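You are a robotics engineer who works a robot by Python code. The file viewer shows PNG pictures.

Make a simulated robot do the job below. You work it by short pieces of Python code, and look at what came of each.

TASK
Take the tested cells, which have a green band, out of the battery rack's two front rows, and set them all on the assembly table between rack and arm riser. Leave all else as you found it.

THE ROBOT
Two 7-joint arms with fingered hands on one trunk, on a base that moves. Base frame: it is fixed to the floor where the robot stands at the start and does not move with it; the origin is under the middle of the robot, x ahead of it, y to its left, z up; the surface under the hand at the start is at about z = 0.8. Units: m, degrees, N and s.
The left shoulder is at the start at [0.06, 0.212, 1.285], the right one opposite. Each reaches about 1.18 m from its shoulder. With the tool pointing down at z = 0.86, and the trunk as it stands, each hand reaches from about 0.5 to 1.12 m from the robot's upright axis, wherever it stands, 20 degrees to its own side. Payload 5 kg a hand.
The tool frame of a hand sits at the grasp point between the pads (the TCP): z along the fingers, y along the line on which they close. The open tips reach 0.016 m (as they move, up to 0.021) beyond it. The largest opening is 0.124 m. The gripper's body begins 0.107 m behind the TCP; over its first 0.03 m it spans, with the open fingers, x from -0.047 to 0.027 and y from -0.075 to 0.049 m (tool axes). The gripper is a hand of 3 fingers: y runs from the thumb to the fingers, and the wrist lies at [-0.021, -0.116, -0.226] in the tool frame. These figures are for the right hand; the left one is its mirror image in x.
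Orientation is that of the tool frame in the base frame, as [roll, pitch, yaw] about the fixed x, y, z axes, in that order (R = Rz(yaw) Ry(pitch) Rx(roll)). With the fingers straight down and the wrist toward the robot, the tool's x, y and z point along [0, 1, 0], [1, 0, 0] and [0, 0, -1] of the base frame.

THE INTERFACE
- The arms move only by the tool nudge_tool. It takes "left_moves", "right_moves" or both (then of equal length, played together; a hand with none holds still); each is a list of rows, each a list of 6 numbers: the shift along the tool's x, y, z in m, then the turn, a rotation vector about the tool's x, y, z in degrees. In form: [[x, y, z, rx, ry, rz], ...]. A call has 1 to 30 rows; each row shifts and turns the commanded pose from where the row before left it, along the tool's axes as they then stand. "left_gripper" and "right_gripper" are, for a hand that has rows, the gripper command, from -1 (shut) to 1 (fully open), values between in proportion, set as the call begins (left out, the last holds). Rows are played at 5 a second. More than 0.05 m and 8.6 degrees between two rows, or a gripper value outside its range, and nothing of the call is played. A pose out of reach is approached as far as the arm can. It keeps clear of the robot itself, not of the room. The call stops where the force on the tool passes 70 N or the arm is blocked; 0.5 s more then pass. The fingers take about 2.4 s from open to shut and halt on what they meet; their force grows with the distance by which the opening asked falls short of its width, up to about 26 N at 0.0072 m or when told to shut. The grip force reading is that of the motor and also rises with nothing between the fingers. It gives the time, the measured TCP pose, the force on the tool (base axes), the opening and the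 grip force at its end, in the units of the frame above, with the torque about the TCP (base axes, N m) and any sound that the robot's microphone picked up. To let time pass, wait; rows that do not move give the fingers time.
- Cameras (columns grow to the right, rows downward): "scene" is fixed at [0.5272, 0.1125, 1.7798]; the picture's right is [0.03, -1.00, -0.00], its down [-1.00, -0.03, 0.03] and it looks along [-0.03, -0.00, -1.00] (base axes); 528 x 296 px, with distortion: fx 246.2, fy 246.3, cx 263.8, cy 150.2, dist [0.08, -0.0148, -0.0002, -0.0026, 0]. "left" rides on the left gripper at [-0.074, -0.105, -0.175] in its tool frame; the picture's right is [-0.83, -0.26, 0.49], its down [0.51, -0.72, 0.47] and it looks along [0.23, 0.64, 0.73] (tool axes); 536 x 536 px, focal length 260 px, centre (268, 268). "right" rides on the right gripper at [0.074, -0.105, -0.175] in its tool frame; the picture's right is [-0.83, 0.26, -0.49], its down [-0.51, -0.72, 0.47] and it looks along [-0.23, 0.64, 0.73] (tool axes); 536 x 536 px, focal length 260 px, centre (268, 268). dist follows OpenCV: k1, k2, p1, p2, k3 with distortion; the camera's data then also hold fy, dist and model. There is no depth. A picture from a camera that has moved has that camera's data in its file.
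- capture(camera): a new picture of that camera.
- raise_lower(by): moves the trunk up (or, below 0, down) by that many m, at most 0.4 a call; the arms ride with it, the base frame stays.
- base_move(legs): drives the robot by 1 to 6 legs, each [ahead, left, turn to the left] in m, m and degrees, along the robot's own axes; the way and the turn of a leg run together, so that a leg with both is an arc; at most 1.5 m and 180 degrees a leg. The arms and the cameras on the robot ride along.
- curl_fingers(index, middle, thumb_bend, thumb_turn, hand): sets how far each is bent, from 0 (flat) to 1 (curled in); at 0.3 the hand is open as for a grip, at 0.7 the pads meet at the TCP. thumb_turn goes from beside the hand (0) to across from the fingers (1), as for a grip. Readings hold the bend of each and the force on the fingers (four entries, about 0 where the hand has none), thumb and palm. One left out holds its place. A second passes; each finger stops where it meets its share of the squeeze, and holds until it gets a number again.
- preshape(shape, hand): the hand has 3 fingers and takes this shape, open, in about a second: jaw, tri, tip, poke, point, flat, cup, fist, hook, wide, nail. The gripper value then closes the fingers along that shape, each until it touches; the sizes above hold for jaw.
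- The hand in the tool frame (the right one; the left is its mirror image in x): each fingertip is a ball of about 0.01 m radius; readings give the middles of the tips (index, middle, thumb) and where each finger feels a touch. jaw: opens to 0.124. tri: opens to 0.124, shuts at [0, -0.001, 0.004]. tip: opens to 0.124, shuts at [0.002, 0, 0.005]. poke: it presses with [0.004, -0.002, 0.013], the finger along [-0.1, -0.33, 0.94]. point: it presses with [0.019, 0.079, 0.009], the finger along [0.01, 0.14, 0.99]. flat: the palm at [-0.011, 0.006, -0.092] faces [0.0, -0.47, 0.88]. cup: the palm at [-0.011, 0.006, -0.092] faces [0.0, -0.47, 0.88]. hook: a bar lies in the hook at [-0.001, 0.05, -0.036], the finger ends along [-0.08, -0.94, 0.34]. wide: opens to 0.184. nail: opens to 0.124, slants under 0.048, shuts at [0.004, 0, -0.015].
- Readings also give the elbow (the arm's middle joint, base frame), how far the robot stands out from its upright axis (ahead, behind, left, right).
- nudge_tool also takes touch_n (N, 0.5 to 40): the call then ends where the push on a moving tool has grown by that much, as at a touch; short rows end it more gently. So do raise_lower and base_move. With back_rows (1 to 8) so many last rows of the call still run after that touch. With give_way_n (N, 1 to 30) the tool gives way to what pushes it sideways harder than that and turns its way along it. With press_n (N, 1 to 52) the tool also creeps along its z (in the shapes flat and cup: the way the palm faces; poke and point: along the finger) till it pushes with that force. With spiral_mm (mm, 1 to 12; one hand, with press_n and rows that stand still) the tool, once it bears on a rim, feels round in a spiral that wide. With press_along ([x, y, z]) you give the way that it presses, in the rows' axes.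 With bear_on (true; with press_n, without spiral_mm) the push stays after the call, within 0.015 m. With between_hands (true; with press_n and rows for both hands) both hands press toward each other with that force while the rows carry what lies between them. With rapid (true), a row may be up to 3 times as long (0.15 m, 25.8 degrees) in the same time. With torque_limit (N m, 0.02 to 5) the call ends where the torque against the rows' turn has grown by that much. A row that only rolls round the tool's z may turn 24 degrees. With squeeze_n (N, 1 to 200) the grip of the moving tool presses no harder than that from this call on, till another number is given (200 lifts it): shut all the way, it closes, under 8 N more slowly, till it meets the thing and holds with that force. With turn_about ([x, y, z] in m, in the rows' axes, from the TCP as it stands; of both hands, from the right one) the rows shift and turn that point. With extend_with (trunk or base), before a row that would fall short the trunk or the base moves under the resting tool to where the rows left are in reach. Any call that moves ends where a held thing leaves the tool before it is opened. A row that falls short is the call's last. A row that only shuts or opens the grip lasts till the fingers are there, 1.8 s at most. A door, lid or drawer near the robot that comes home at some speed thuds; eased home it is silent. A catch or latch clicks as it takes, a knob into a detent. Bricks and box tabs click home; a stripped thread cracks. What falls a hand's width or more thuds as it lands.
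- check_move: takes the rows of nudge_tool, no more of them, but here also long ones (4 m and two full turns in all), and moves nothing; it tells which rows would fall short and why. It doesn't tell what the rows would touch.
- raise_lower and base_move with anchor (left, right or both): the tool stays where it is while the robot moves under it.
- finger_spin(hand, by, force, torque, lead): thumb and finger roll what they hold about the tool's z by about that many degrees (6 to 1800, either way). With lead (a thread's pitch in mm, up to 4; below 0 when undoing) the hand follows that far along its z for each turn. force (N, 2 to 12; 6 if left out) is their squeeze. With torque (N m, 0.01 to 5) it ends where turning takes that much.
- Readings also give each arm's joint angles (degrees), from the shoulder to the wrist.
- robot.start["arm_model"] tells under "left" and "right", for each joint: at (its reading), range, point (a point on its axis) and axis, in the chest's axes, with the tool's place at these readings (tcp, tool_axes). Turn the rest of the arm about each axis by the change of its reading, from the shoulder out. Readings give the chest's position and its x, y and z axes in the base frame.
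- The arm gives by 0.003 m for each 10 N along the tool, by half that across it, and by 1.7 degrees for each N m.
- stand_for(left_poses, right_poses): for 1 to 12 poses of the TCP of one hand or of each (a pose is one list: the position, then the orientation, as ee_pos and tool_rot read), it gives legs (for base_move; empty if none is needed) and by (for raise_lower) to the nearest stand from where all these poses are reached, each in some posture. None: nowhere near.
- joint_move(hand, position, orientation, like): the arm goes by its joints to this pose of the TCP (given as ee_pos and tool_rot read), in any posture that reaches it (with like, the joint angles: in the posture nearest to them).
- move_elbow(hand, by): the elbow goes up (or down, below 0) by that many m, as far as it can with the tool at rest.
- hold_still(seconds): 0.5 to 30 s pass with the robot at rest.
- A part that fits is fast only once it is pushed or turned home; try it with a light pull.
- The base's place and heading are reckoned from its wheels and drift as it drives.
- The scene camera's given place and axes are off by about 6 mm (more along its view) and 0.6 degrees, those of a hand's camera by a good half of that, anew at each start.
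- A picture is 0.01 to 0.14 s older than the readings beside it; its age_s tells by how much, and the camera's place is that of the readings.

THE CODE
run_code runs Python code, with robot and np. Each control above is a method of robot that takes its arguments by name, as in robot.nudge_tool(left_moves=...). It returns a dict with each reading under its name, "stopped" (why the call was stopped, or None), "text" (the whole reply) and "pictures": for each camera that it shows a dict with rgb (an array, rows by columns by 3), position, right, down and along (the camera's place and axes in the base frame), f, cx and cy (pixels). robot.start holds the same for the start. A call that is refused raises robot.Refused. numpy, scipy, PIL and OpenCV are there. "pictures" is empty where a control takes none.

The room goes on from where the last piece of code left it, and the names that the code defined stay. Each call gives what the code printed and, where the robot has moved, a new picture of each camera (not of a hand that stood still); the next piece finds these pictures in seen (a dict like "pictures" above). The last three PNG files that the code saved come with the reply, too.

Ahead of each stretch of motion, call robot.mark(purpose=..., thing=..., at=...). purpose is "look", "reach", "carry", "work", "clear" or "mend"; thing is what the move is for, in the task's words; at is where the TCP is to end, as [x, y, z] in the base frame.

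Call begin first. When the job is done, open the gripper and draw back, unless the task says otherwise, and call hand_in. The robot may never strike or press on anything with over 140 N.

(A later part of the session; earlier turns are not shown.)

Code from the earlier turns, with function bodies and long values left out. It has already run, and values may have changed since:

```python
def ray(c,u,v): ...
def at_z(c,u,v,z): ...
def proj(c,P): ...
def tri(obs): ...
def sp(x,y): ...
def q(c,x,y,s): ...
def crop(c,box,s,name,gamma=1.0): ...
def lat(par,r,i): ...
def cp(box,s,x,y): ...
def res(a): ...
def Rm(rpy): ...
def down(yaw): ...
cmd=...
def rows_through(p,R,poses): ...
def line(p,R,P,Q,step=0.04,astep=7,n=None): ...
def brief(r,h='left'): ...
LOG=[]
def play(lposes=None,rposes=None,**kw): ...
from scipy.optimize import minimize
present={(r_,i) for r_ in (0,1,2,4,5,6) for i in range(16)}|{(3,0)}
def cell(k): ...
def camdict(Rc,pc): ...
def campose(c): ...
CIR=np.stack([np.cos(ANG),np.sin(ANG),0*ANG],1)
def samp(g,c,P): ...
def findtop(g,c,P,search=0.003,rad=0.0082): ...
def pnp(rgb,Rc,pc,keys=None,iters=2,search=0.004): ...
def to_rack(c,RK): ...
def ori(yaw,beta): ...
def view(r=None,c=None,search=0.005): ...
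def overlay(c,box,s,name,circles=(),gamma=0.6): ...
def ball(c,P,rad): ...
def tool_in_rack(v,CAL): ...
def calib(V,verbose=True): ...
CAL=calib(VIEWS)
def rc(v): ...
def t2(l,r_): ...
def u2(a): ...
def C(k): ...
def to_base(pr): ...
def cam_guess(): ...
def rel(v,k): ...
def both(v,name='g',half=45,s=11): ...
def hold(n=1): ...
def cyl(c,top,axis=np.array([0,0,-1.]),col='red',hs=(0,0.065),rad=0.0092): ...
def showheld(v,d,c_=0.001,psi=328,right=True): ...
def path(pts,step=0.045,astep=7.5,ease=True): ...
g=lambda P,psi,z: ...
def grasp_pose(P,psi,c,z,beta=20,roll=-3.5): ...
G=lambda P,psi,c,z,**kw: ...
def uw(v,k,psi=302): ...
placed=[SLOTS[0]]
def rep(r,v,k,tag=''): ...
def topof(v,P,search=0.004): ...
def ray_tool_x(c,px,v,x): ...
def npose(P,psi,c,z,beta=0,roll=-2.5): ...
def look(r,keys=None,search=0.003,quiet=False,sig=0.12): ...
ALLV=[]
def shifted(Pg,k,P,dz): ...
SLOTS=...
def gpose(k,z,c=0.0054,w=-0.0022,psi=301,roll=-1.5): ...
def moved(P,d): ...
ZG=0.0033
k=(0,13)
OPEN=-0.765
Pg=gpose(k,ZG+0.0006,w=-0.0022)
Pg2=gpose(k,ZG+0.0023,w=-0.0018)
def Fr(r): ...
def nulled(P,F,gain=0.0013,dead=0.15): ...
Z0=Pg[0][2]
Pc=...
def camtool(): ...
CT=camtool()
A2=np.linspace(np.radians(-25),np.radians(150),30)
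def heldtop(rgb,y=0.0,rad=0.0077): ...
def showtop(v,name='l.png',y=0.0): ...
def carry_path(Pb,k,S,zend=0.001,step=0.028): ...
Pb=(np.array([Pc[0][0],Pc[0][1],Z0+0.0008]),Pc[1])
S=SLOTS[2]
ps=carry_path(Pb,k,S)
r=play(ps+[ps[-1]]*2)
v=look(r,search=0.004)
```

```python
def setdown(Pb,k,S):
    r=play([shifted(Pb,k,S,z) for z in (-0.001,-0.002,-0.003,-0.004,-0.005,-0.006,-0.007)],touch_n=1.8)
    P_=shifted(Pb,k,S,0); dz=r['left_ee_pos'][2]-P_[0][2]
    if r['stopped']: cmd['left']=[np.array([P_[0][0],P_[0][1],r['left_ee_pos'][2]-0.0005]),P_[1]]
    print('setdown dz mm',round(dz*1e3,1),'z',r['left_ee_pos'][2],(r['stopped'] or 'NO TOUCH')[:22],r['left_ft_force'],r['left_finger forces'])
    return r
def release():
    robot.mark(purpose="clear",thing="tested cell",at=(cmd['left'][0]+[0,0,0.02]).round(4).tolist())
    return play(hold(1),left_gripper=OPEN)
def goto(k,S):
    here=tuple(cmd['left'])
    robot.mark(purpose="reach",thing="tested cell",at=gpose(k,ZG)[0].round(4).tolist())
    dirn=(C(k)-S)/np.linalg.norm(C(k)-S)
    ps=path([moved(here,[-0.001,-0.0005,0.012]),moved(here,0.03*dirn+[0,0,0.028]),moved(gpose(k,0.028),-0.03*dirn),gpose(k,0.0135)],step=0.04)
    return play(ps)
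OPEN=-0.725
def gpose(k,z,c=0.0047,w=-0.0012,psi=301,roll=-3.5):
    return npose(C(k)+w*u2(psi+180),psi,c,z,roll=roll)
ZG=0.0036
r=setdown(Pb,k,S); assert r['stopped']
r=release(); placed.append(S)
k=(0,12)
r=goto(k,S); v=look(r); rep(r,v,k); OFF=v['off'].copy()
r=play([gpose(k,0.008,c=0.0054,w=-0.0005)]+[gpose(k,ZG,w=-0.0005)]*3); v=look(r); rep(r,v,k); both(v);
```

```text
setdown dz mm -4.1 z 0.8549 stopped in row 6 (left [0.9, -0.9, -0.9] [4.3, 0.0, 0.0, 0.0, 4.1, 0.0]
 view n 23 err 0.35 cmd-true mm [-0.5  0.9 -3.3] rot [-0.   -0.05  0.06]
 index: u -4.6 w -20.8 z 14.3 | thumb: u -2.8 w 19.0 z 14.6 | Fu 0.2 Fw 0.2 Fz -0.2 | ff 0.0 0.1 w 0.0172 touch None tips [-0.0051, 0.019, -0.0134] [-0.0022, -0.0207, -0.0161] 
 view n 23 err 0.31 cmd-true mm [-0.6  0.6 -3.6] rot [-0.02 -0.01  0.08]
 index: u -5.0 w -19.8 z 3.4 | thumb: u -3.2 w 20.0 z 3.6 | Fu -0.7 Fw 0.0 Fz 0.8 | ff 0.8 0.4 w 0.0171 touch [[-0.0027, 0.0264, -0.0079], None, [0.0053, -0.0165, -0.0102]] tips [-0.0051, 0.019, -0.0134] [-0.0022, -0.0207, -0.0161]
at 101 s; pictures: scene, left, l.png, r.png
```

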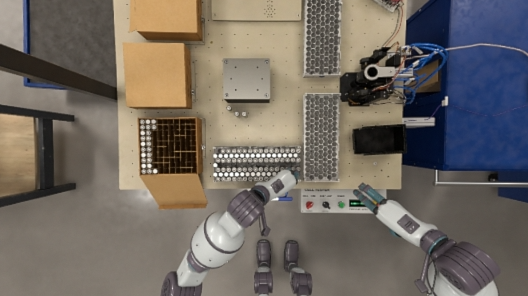

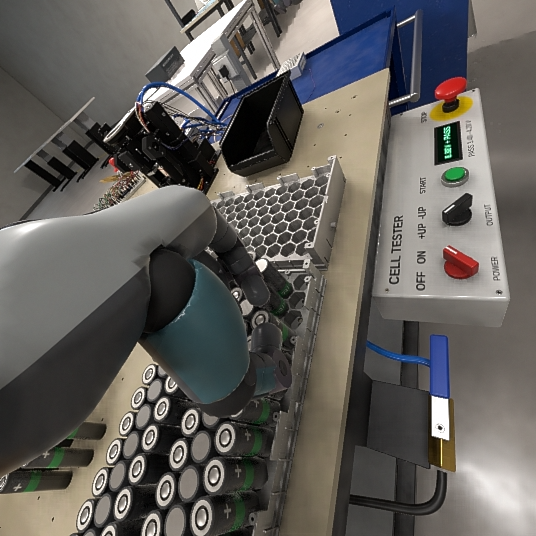

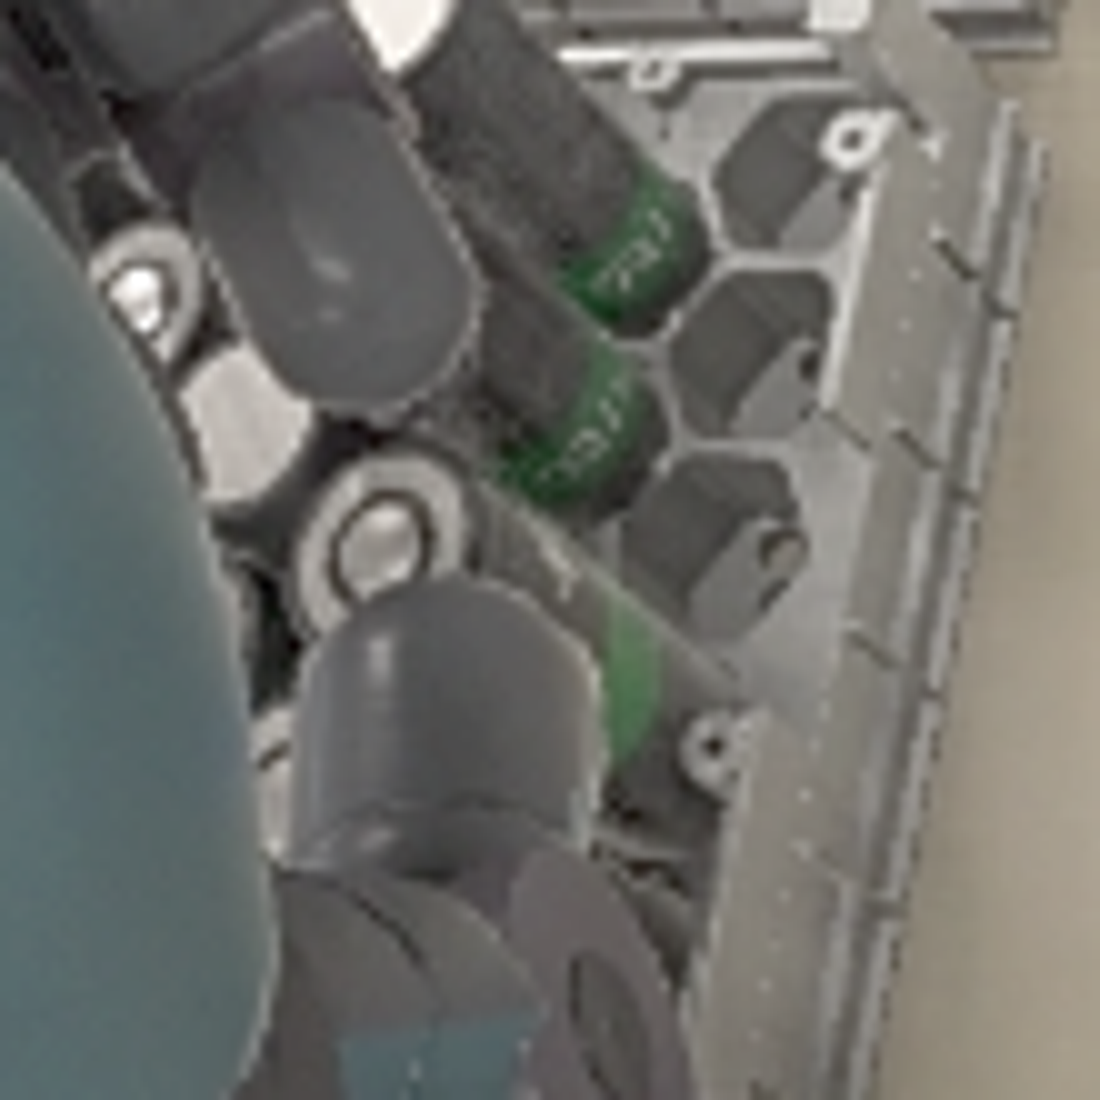

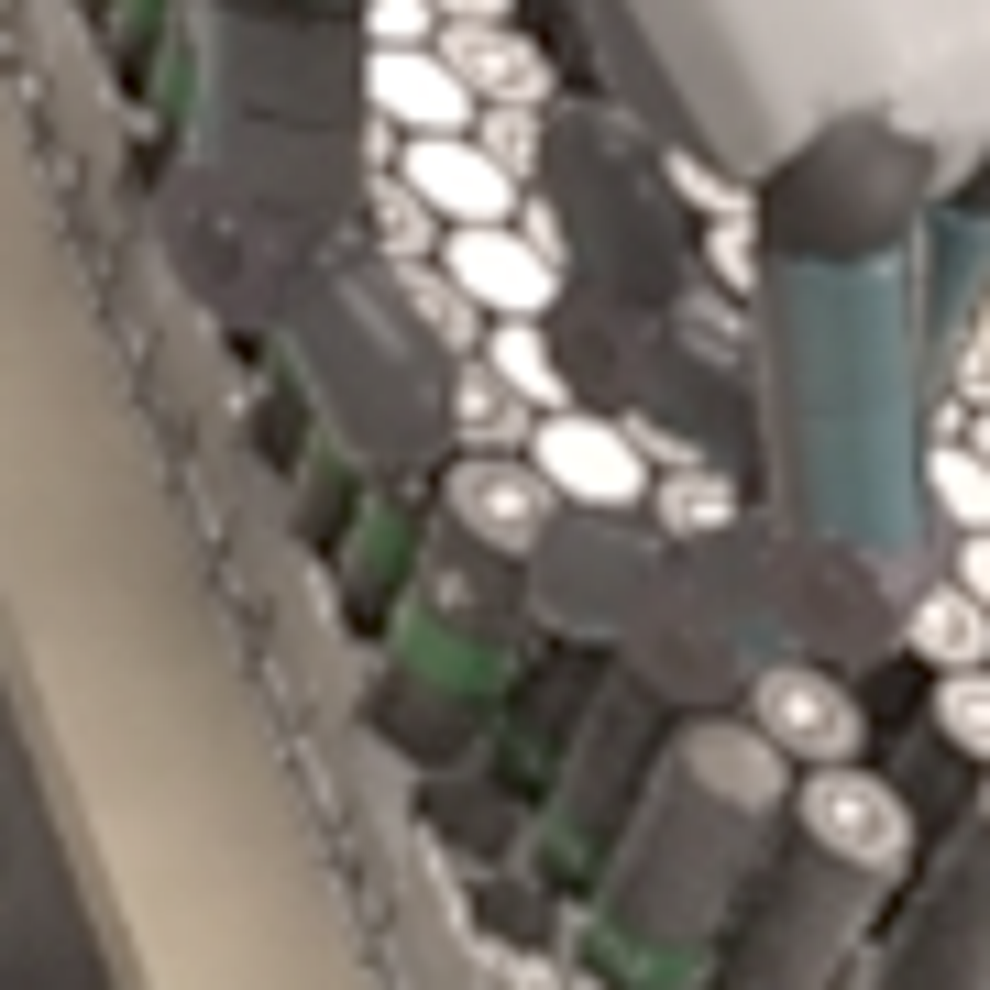

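```python
def setdown(Pb,k,S):
    r=play([shifted(Pb,k,S,z) for z in (-0.001,-0.002,-0.003,-0.004,-0.005,-0.006,-0.007)],touch_n=1.8)
    P_=shifted(Pb,k,S,0); z=r['left_ee_pos'][2]+OFF[2]+0.0005
    if r['stopped']: cmd['left']=[np.array([P_[0][0],P_[0][1],z]),P_[1]]
    print('setdown dz mm',round((z-P_[0][2])*1e3,1),'z',r['left_ee_pos'][2],(r['stopped'] or 'NO TOUCH')[:22],r['left_ft_force'],r['left_finger forces'])
    return r
Pg=gpose(k,ZG+0.0002,w=-0.0012)
r=play([Pg],left_gripper=-1,squeeze_n=5); rep(r,v,k,'shut'); print(r['left_grasp_force'])
Pg2=moved(Pg,[0,0,0.0012])
r=play([Pg2]*4); v=look(r); rep(r,v,k,'up1'); print(r['left_grasp_force'],heldtop(v['c']['rgb'])); both(v);
```

```text
shut index: u -5.0 w -19.8 z 3.4 | thumb: u -3.2 w 20.0 z 3.6 | Fu -0.4 Fw 0.9 Fz 1.2 | ff 4.7 5.3 w 0.011 touch [[-0.0005, 0.0098, -0.0059], None, [0.0021, -0.0116, -0.0073]] tips [-0.0068, 0.0148, -0.0139] [-0.0033, -0.0173, -0.0158] 
3.0
 view n 23 err 0.31 cmd-true mm [-0.7  1.1 -2.6] rot [-0.01 -0.01  0.05]
up1 index: u -4.9 w -16.9 z 4.0 | thumb: u -4.4 w 15.4 z 3.9 | Fu -0.3 Fw 0.2 Fz -0.3 | ff 2.5 2.7 w 0.0111 touch [[0.0011, 0.0083, -0.0066], None, [0.0023, -0.0095, -0.0063]] tips [-0.0047, 0.015, -0.0139] [-0.0033, -0.0173, -0.0158] 
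2.7 (array([ 2.23, -7.78]), np.float64(9.0))
at 103 s; pictures: scene, left, l.png, r.png
```

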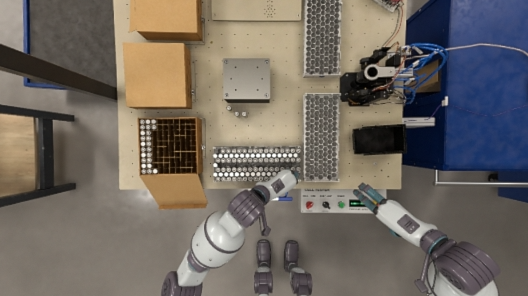

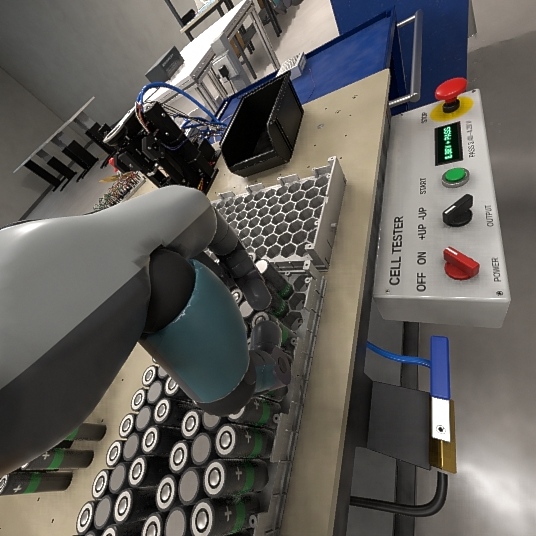

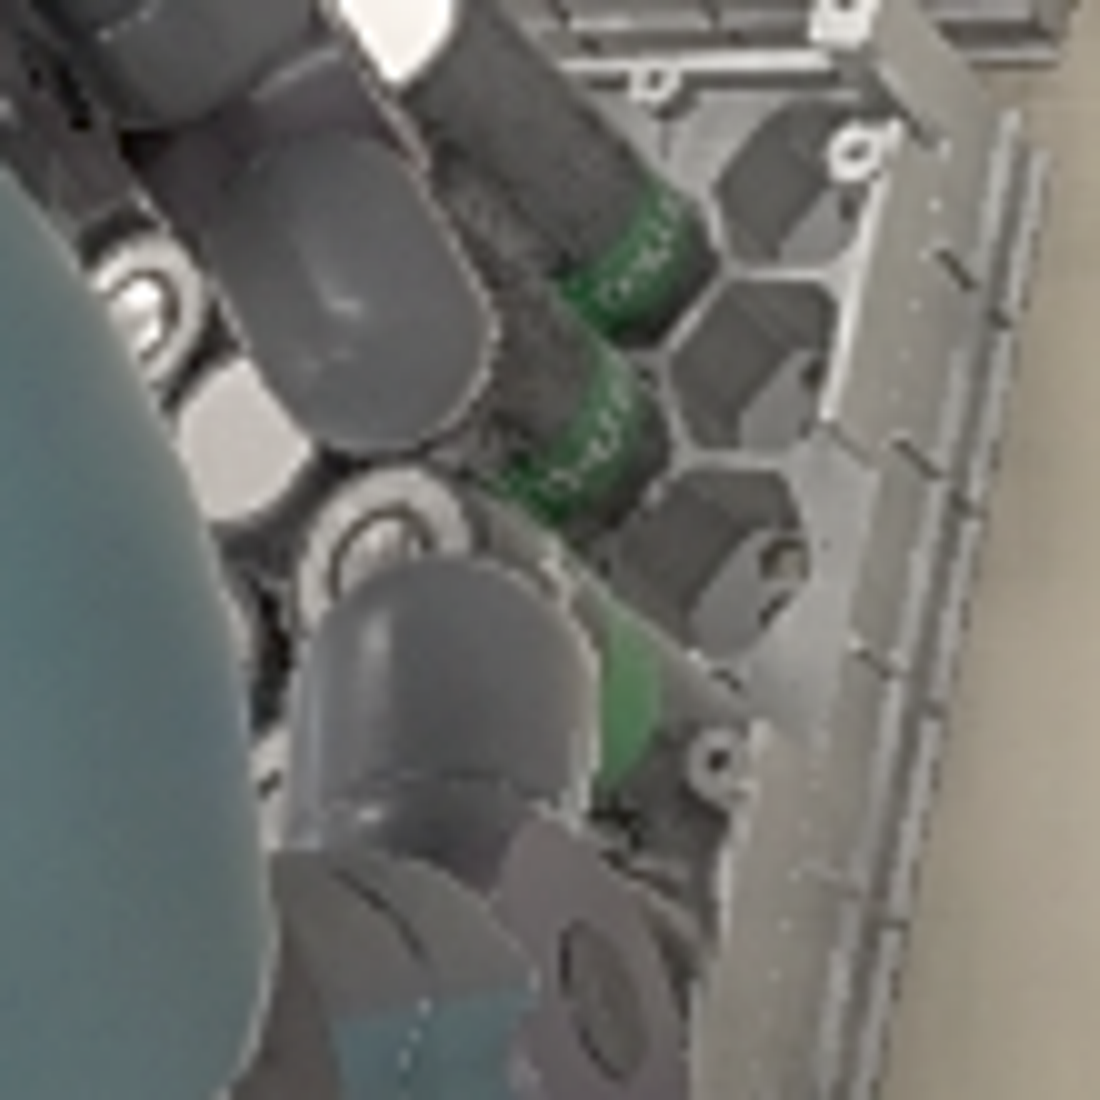

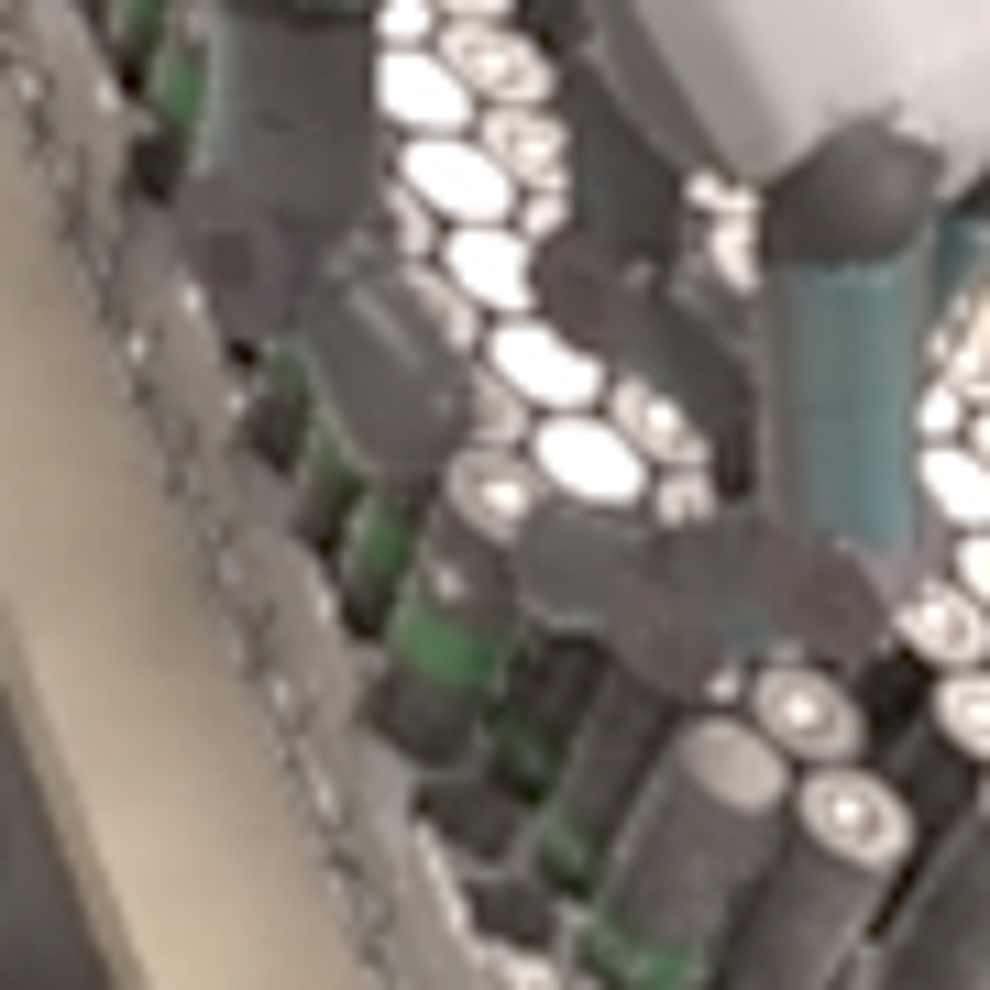

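```python
def held(r): 
    t=r.get('left_touch'); return bool(t and t[0] and t[2]) and r['left_finger forces'][0]>1.2 and r['left_finger forces'][4]>1.2
h0=heldtop(v['c']['rgb'])[0]
Pc=moved(nulled(Pg2,Fr(r),gain=0.0009),[0,0,0.004])
r=play([moved(Pc,[0,0,-0.0035]),moved(Pc,[0,0,-0.002])]+[Pc]*3); v=look(r,quiet=True); rep(r,v,k,'up4'); h1=heldtop(v['c']['rgb'])[0]; print(h0,h1)
assert held(r) and h1[1]-h0[1]<0.7 and np.linalg.norm(Fr(r)[:2])<0.5
Pb=(np.array([Pc[0][0],Pc[0][1],Pg[0][2]+0.0005]),Pc[1])
S=SLOTS[3]; present.discard(k)
robot.mark(purpose="carry",thing="tested cell",at=shifted(Pb,k,S,-0.004)[0].round(4).tolist())
ps=carry_path(Pb,k,S)
r=play(ps); v=look(r,search=0.004); rep(r,v,k); print(heldtop(v['c']['rgb'])); both(v);
```

```text
up4 index: u -5.0 w -16.8 z 8.1 | thumb: u -4.5 w 15.6 z 8.0 | Fu -0.1 Fw -0.3 Fz -0.8 | ff 2.4 2.6 w 0.0111 touch [[0.0008, 0.0079, -0.0062], None, [0.0021, -0.0103, -0.0059]] tips [-0.0047, 0.015, -0.0139] [-0.0033, -0.0173, -0.0158] 
[ 2.23 -7.78] [ 2.39 -7.11]
 view n 14 err 0.15 cmd-true mm [-0.4  2.4 -2.9] rot [-0.05 -0.01 -0.06]
 index: u 258.4 w -49.1 z 4.6 | thumb: u 258.7 w -16.3 z 4.2 | Fu -0.4 Fw -0.3 Fz -0.8 | ff 3.3 3.2 w 0.0096 touch [[0.0017, 0.0082, -0.0063], None, [0.001, -0.01, -0.0048]] tips [-0.0047, 0.015, -0.0139] [-0.0035, -0.0178, -0.0156] 
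(array([ 2.4 , -7.08]), np.float64(9.0))
at 109 s; pictures: scene, left, l.png, r.png
```

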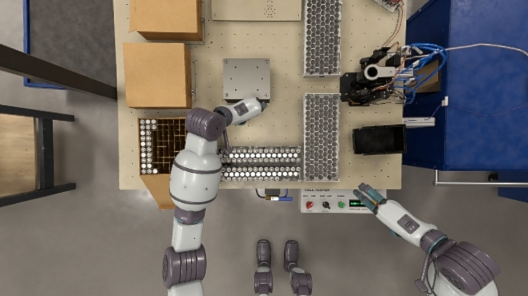

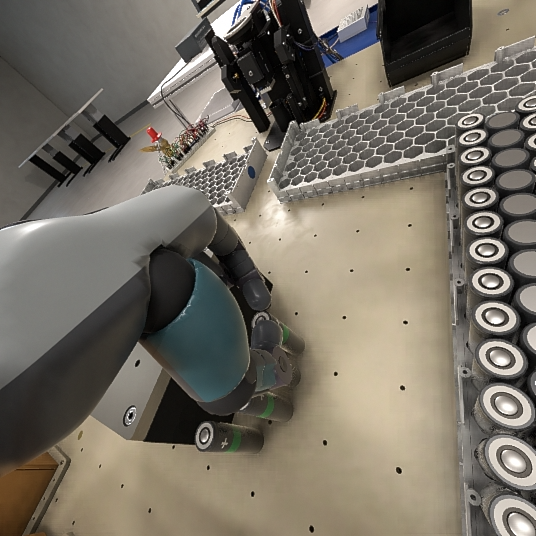

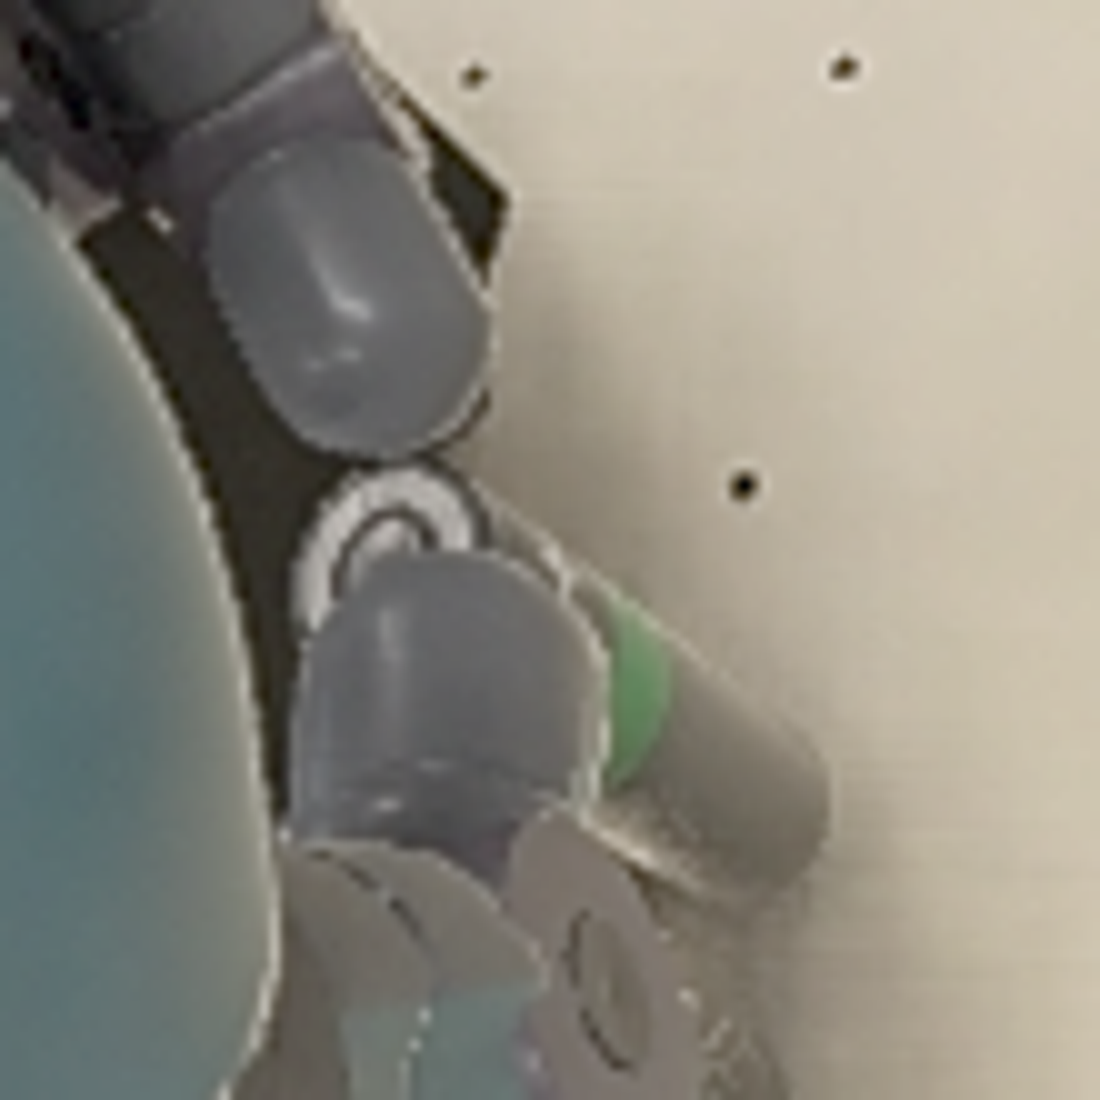

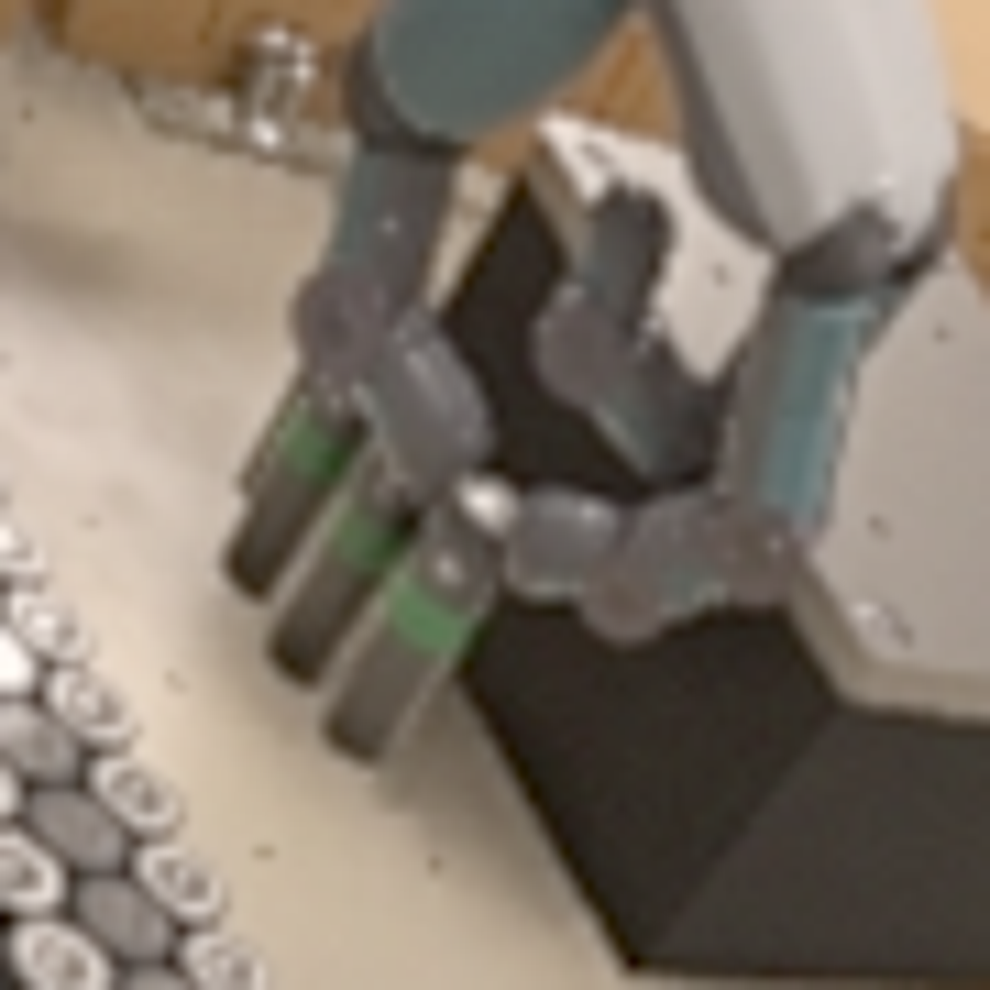

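```python
def gpose(k,z,c=0.0047,w=-0.0012,psi=301,roll=-2.2):
    return npose(C(k)+w*u2(psi+180),psi,c,z,roll=roll)
ZG=0.0040
def carry_path(Pb,k,S,zend=0.001,step=0.028):
    ck=C(k); dirn=(S-ck)/np.linalg.norm(S-ck); z0=cmd['left'][0][2]-Pb[0][2]
    lead=[shifted(Pb,k,ck,z) for z in (0.0075,0.0115,0.017) if z>z0+0.0015]
    save=cmd['left']
    if lead: cmd['left']=list(lead[-1])
    pts=[shifted(Pb,k,ck-0.0012*u2(30),0.045),shifted(Pb,k,ck,0.075),shifted(Pb,k,ck+0.02*dirn,0.086),shifted(Pb,k,S-0.022*dirn-0.005*u2(30),0.086),shifted(Pb,k,S-0.005*u2(30),0.072),shifted(Pb,k,S-0.0025*u2(30),0.03),shifted(Pb,k,S,zend)]
    ps=lead+path(pts,step=step); cmd['left']=save
    return ps
def short(r,v,k,tag):
    F=CAL[2].inv().apply(r.get('left_mean force',r['left_ft_force'])); t=r.get('left_touch') or [None]*3
    f=lambda a: '-' if not a else '(%.1f,%.1f,%.1f)'%tuple(np.array(a)*1e3)
    print(f"  {tag}: {uw(v,k) if v else ''} F {F@u2(32):.1f} {F@u2(122):.1f} {F[2]:.1f} ff {r['left_finger forces'][0]} {r['left_finger forces'][4]} gf {r['left_grasp_force']} t {f(t[0])} {f(t[1])} {f(t[2])}",r['stopped'] or '')
class Halt(Exception): pass
ST={}
def seat(k):
    global OFF
    v=look(LOG[-1],quiet=True); print(' cell',k,'n',len(v['ob']),'off',(v['off']*1e3).round(1))
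    if len(v['ob'])<7 or np.linalg.norm(v['off']-OFF)>0.0035: raise Halt('view')
    OFF=v['off'].copy()
    r=play([gpose(k,0.008,c=0.0054,w=-0.0005)]+[gpose(k,ZG,w=-0.0005)]*3); v=look(r,quiet=True); short(r,v,k,'down')
    if max(r['left_finger forces'])>3.5: raise Halt('pressing')
    return r,v
def grip(k,r):
    Pg=gpose(k,ZG+0.00025*max(0,Fr(r)[2]-0.5)); ST['Pg']=Pg
    r=play([Pg],left_gripper=-1,squeeze_n=5); short(r,None,k,'shut')
    if not held(r): raise Halt('no grip')
def ease(k,S):
    Pg=ST['Pg']
    robot.mark(purpose="carry",thing="tested cell",at=shifted(Pg,k,S,-0.004)[0].round(4).tolist())
    Pc=moved(Pg,[0,0,0.0008])
    r=play([Pc]*4); v=look(r,quiet=True); h0=heldtop(v['c']['rgb'])[0]; short(r,v,k,f'up1 {h0}')
    for it in range(3):
        if np.linalg.norm(Fr(r)[:2])<0.65: break
        Pc=nulled(Pc,Fr(r),gain=0.0009); r=play([Pc]*4); short(r,None,k,'null')
    else: raise Halt('side load')
    Pc=moved(nulled(Pc,Fr(r),gain=0.0008),[0,0,0.0042])
    r=play([moved(Pc,[0,0,-0.0039]),moved(Pc,[0,0,-0.002])]+[Pc]*3); v=look(r,quiet=True); h1=heldtop(v['c']['rgb'])[0]; short(r,v,k,f'up5 {h1}')
    ST['Pc']=Pc; ST['v']=v
    if not held(r) or r['stopped']: raise Halt('lost')
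    if h1[1]-h0[1]>0.9 or h1[1]>-6.6 or np.linalg.norm(Fr(r)[:2])>0.55 or Fr(r)[2]<-1.2: raise Halt('slip or load')
    Pc=nulled(Pc,Fr(r),gain=0.0006,dead=0.25)
    ST['Pb']=(np.array([Pc[0][0],Pc[0][1],Pg[0][2]+0.0003]),Pc[1])
def bring(k,S):
    Pb=ST['Pb']; present.discard(k)
    r=play(carry_path(Pb,k,S)); c=robot.capture(camera='left')['pictures']['left']; ST['over']=c
    short(r,None,k,f"over {heldtop(c['rgb'])[0]}")
    if r['stopped'] or not held(r): raise Halt('lost in carry')
def put(k,S):
    r=setdown(ST['Pb'],k,S)
    if not r['stopped']: raise Halt('no touch')
    r=release(); placed.append(S)
def cycle(k):
    S=SLOTS[len(placed)]
    goto(k,placed[-1]); r,v=seat(k); grip(k,r); ease(k,S); bring(k,S); put(k,S)
def survey():
    Rr=robot.capture(camera='right')['pictures']['right']
    overlay(Rr,(125,60,315,250),6,'r.png',[],gamma=0.7)
ST['Pb']=Pb; put(k,S)
cycle((0,11)); survey()
```

```text
setdown dz mm -5.5 z 0.8544 stopped in row 7 (left [-0.5, 0.2, -0.3] [3.2, 0.0, 0.0, 0.0, 3.2, 0.0]
 cell (0, 11) n 27 off [ 0.8  1.3 -5.1]
  down: index: u -5.1 w -19.2 z 5.0 | thumb: u -3.9 w 18.3 z 6.1 F -0.4 0.3 3.2 ff 3.2 0.4 gf 0.1 t (1.7,16.7,-7.0) - (4.9,-18.3,-9.0) 
  shut:  F -0.3 0.7 3.8 ff 4.9 4.3 gf 5.1 t (0.8,8.4,-6.9) - (1.7,-10.4,-6.4) 
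  up1 [ 1.4  -6.88]: index: u -5.0 w -18.0 z 6.0 | thumb: u -3.1 w 15.4 z 6.1 F -0.2 -0.1 2.8 ff 4.6 4.0 gf 4.8 t (1.2,9.1,-7.2) - (2.2,-9.5,-6.0) 
  up5 [  3.32 -10.68]: index: u -5.6 w -12.9 z 8.1 | thumb: u -3.5 w 9.7 z 11.5 F -0.1 0.5 1.2 ff 0.0 0.0 gf 4.7 t - - - stopped in row 5 (left hand): the held thing left the tool; the commanded pose is now the measured one
Traceback (most recent call last):
  File "code59", line 63, in <module>
    cycle((0,11)); survey()
    ~~~~~^^^^^^^^
  File "code59", line 58, in cycle
    goto(k,placed[-1]); r,v=seat(k); grip(k,r); ease(k,S); bring(k,S); put(k,S)
                                                ~~~~^^^^^
  File "code59", line 43, in ease
    if not held(r) or r['stopped']: raise Halt('lost')
                                    ^^^^^^^^^^^^^^^^^^
Halt: lost
at 119 s; pictures: scene, left
```

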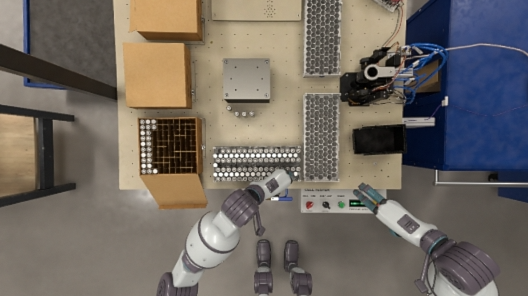

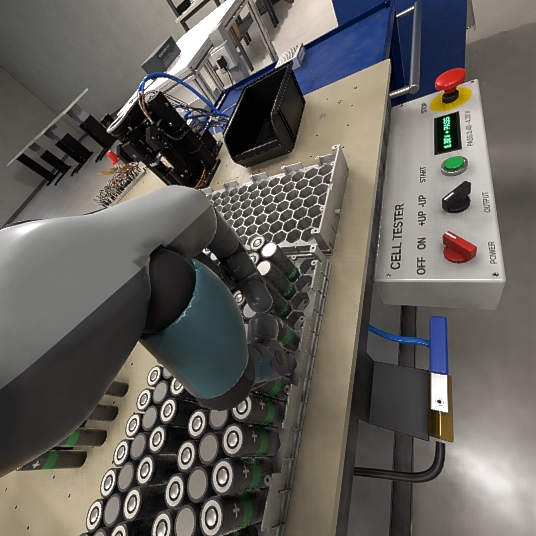

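```python
def setdown(Pb,k,S):
    r=play([shifted(Pb,k,S,z) for z in (-0.001,-0.002,-0.003,-0.004,-0.005,-0.006,-0.007,-0.008)],touch_n=1.8)
    P_=shifted(Pb,k,S,0); z=r['left_ee_pos'][2]+OFF[2]+0.002
    if r['stopped']: cmd['left']=[np.array([P_[0][0],P_[0][1],z]),P_[1]]
    print('  setdown dz mm',round((z-P_[0][2])*1e3,1),'z',r['left_ee_pos'][2],(r['stopped'] or 'NO TOUCH')[:17],r['left_ft_force'],r['left_finger forces'])
    return r
def gpose(k,z,c=0.005,w=-0.0012,psi=301,roll=-2.7):
    return npose(C(k)+w*u2(psi+180),psi,c,z,roll=roll)
ZG=0.0038
def seat(k,tol=0.0035):
    global OFF
    v=look(LOG[-1],quiet=True); print(' cell',k,'n',len(v['ob']),'off',(v['off']*1e3).round(1))
    if len(v['ob'])<7 or np.linalg.norm(v['off']-OFF)>tol: raise Halt('view')
    OFF=v['off'].copy()
    r=play([gpose(k,0.008,c=0.0068,w=-0.0003),gpose(k,ZG,c=0.0068,w=-0.0003),gpose(k,ZG,c=0.0062,w=-0.0004)]+[gpose(k,ZG,w=-0.0005)]*3); v=look(r,quiet=True); short(r,v,k,'down')
    if max(r['left_finger forces'])>2.5 or Fr(r)[2]>2.0: raise Halt('pressing')
    return r,v
def again(k):
    global OFF
    cmd['left']=[np.array(LOG[-1]['left_ee_pos'])+OFF+[0,0,0.0012],cmd['left'][1]] if LOG[-1]['stopped'] else cmd['left']
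    robot.mark(purpose="mend",thing="tested cell",at=gpose(k,ZG)[0].round(4).tolist())
    play([gpose(k,0.0135,c=0.006)],left_gripper=OPEN)
    return seat(k,tol=0.005)
k=(0,11); S=SLOTS[len(placed)]
r,v=again(k); both(v);
```

```text
cell (0, 11) n 25 off [ 1.7  2.2 -2.9]
  down: index: u -6.6 w -19.6 z 3.7 | thumb: u -5.4 w 17.4 z 4.8 F -0.5 0.6 2.2 ff 3.1 0.0 gf 0.2 t (-3.2,27.2,-8.2) - - 
Traceback (most recent call last):
  File "code60", line 26, in <module>
    r,v=again(k); both(v);
        ~~~~~^^^
  File "code60", line 24, in again
    return seat(k,tol=0.005)
  File "code60", line 17, in seat
    if max(r['left_finger forces'])>2.5 or Fr(r)[2]>2.0: raise Halt('pressing')
                                                         ^^^^^^^^^^^^^^^^^^^^^^
Halt: pressing
at 122 s; pictures: scene, left
```

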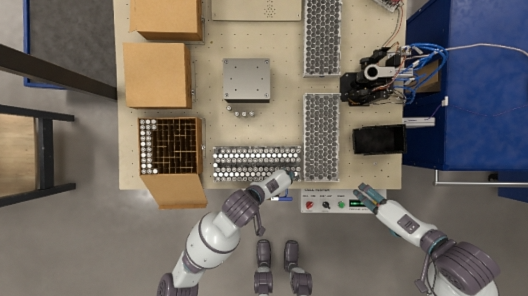

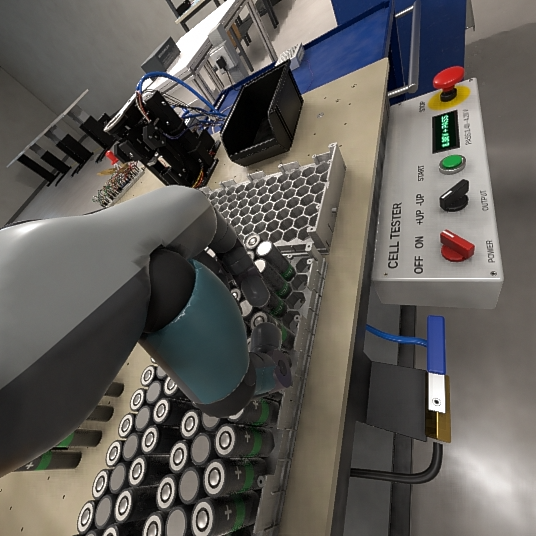

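```python
r=LOG[-1]
def grip(k,r,c=0.005):
    Pg=gpose(k,ZG+0.00022*max(0,Fr(r)[2]-0.5),c=c); ST['Pg']=Pg
    r=play([Pg],left_gripper=-1,squeeze_n=5); short(r,None,k,'shut')
    if not held(r): raise Halt('no grip')
def ease(k,S):
    Pg=ST['Pg']
    robot.mark(purpose="carry",thing="tested cell",at=shifted(Pg,k,S,-0.004)[0].round(4).tolist())
    Pc=moved(Pg,[0,0,0.0008+0.00025*max(0,min(4,Fr(LOG[-1])[2]))])
    r=play([Pc]*4); v=look(r,quiet=True); h0=heldtop(v['c']['rgb'])[0]; short(r,v,k,f'up1 {h0}'); ST['v']=v
    if h0[1]>-7.2: raise Halt('shallow')
    for it in range(3):
        if np.linalg.norm(Fr(r)[:2])<0.65: break
        Pc=nulled(Pc,Fr(r),gain=0.0009); r=play([Pc]*4); short(r,None,k,'null')
    else: raise Halt('side load')
    Pc=moved(nulled(Pc,Fr(r),gain=0.0008),[0,0,0.0042])
    r=play([moved(Pc,[0,0,-0.0039]),moved(Pc,[0,0,-0.002])]+[Pc]*3); v=look(r,quiet=True); h1=heldtop(v['c']['rgb'])[0]; short(r,v,k,f'up5 {h1}')
    ST['Pc']=Pc; ST['v']=v
    if not held(r) or r['stopped']: raise Halt('lost')
    if h1[1]-h0[1]>0.9 or h1[1]>-6.8 or np.linalg.norm(Fr(r)[:2])>0.55 or Fr(r)[2]<-1.2: raise Halt('slip or load')
    Pc=nulled(Pc,Fr(r),gain=0.0006,dead=0.25)
    ST['Pb']=(np.array([Pc[0][0],Pc[0][1],Pg[0][2]+0.0003]),Pc[1])
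grip(k,r,c=0.0043); ease(k,S); both(ST['v']);
```

```text
shut:  F -1.2 0.5 2.1 ff 3.9 3.8 gf 5.2 t (0.1,12.2,-6.9) - (3.2,-11.7,-7.5) 
Traceback (most recent call last):
  File "code61", line 24, in <module>
    grip(k,r,c=0.0043); ease(k,S); both(ST['v']);
                        ~~~~^^^^^
  File "code61", line 10, in ease
    Pc=moved(Pg,[0,0,0.0008+0.00025*max(0,min(4,Fr(LOG[-1])[2]))])
                                                ~~^^^^^^^^^
  File "code53", line 2, in Fr
    def Fr(r): return CAL[2].inv().apply(r['left_mean force'])
                                         ~^^^^^^^^^^^^^^^^^^^
KeyError: 'left_mean force'
at 122 s; pictures: scene, left
```

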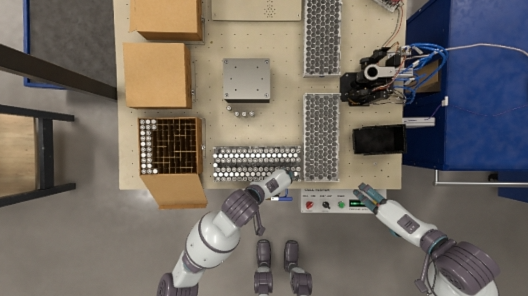

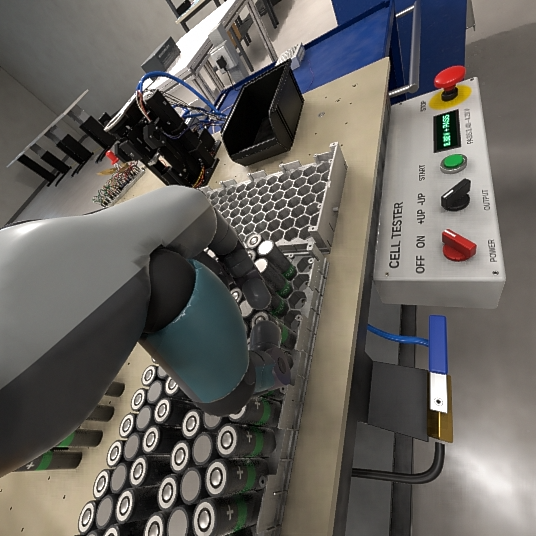

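```python
def Fr(r): return CAL[2].inv().apply(r.get('left_mean force',r['left_ft_force']))
ease(k,S); both(ST['v']);
```

```text
up1 [ 2.37 -7.92]: index: u -5.5 w -17.9 z 5.4 | thumb: u -4.0 w 15.1 z 5.8 F -0.5 -0.0 -0.5 ff 3.8 3.9 gf 4.6 t (0.9,9.1,-6.1) - (2.4,-10.0,-7.0) 
  up5 [ 2.21 -7.32]: index: u -4.9 w -18.0 z 8.6 | thumb: u -4.0 w 15.1 z 9.9 F 0.2 0.3 -0.4 ff 2.8 2.8 gf 3.0 t (1.1,9.1,-5.7) - (2.0,-8.5,-6.3)
at 125 s; pictures: scene, left, l.png, r.png
```

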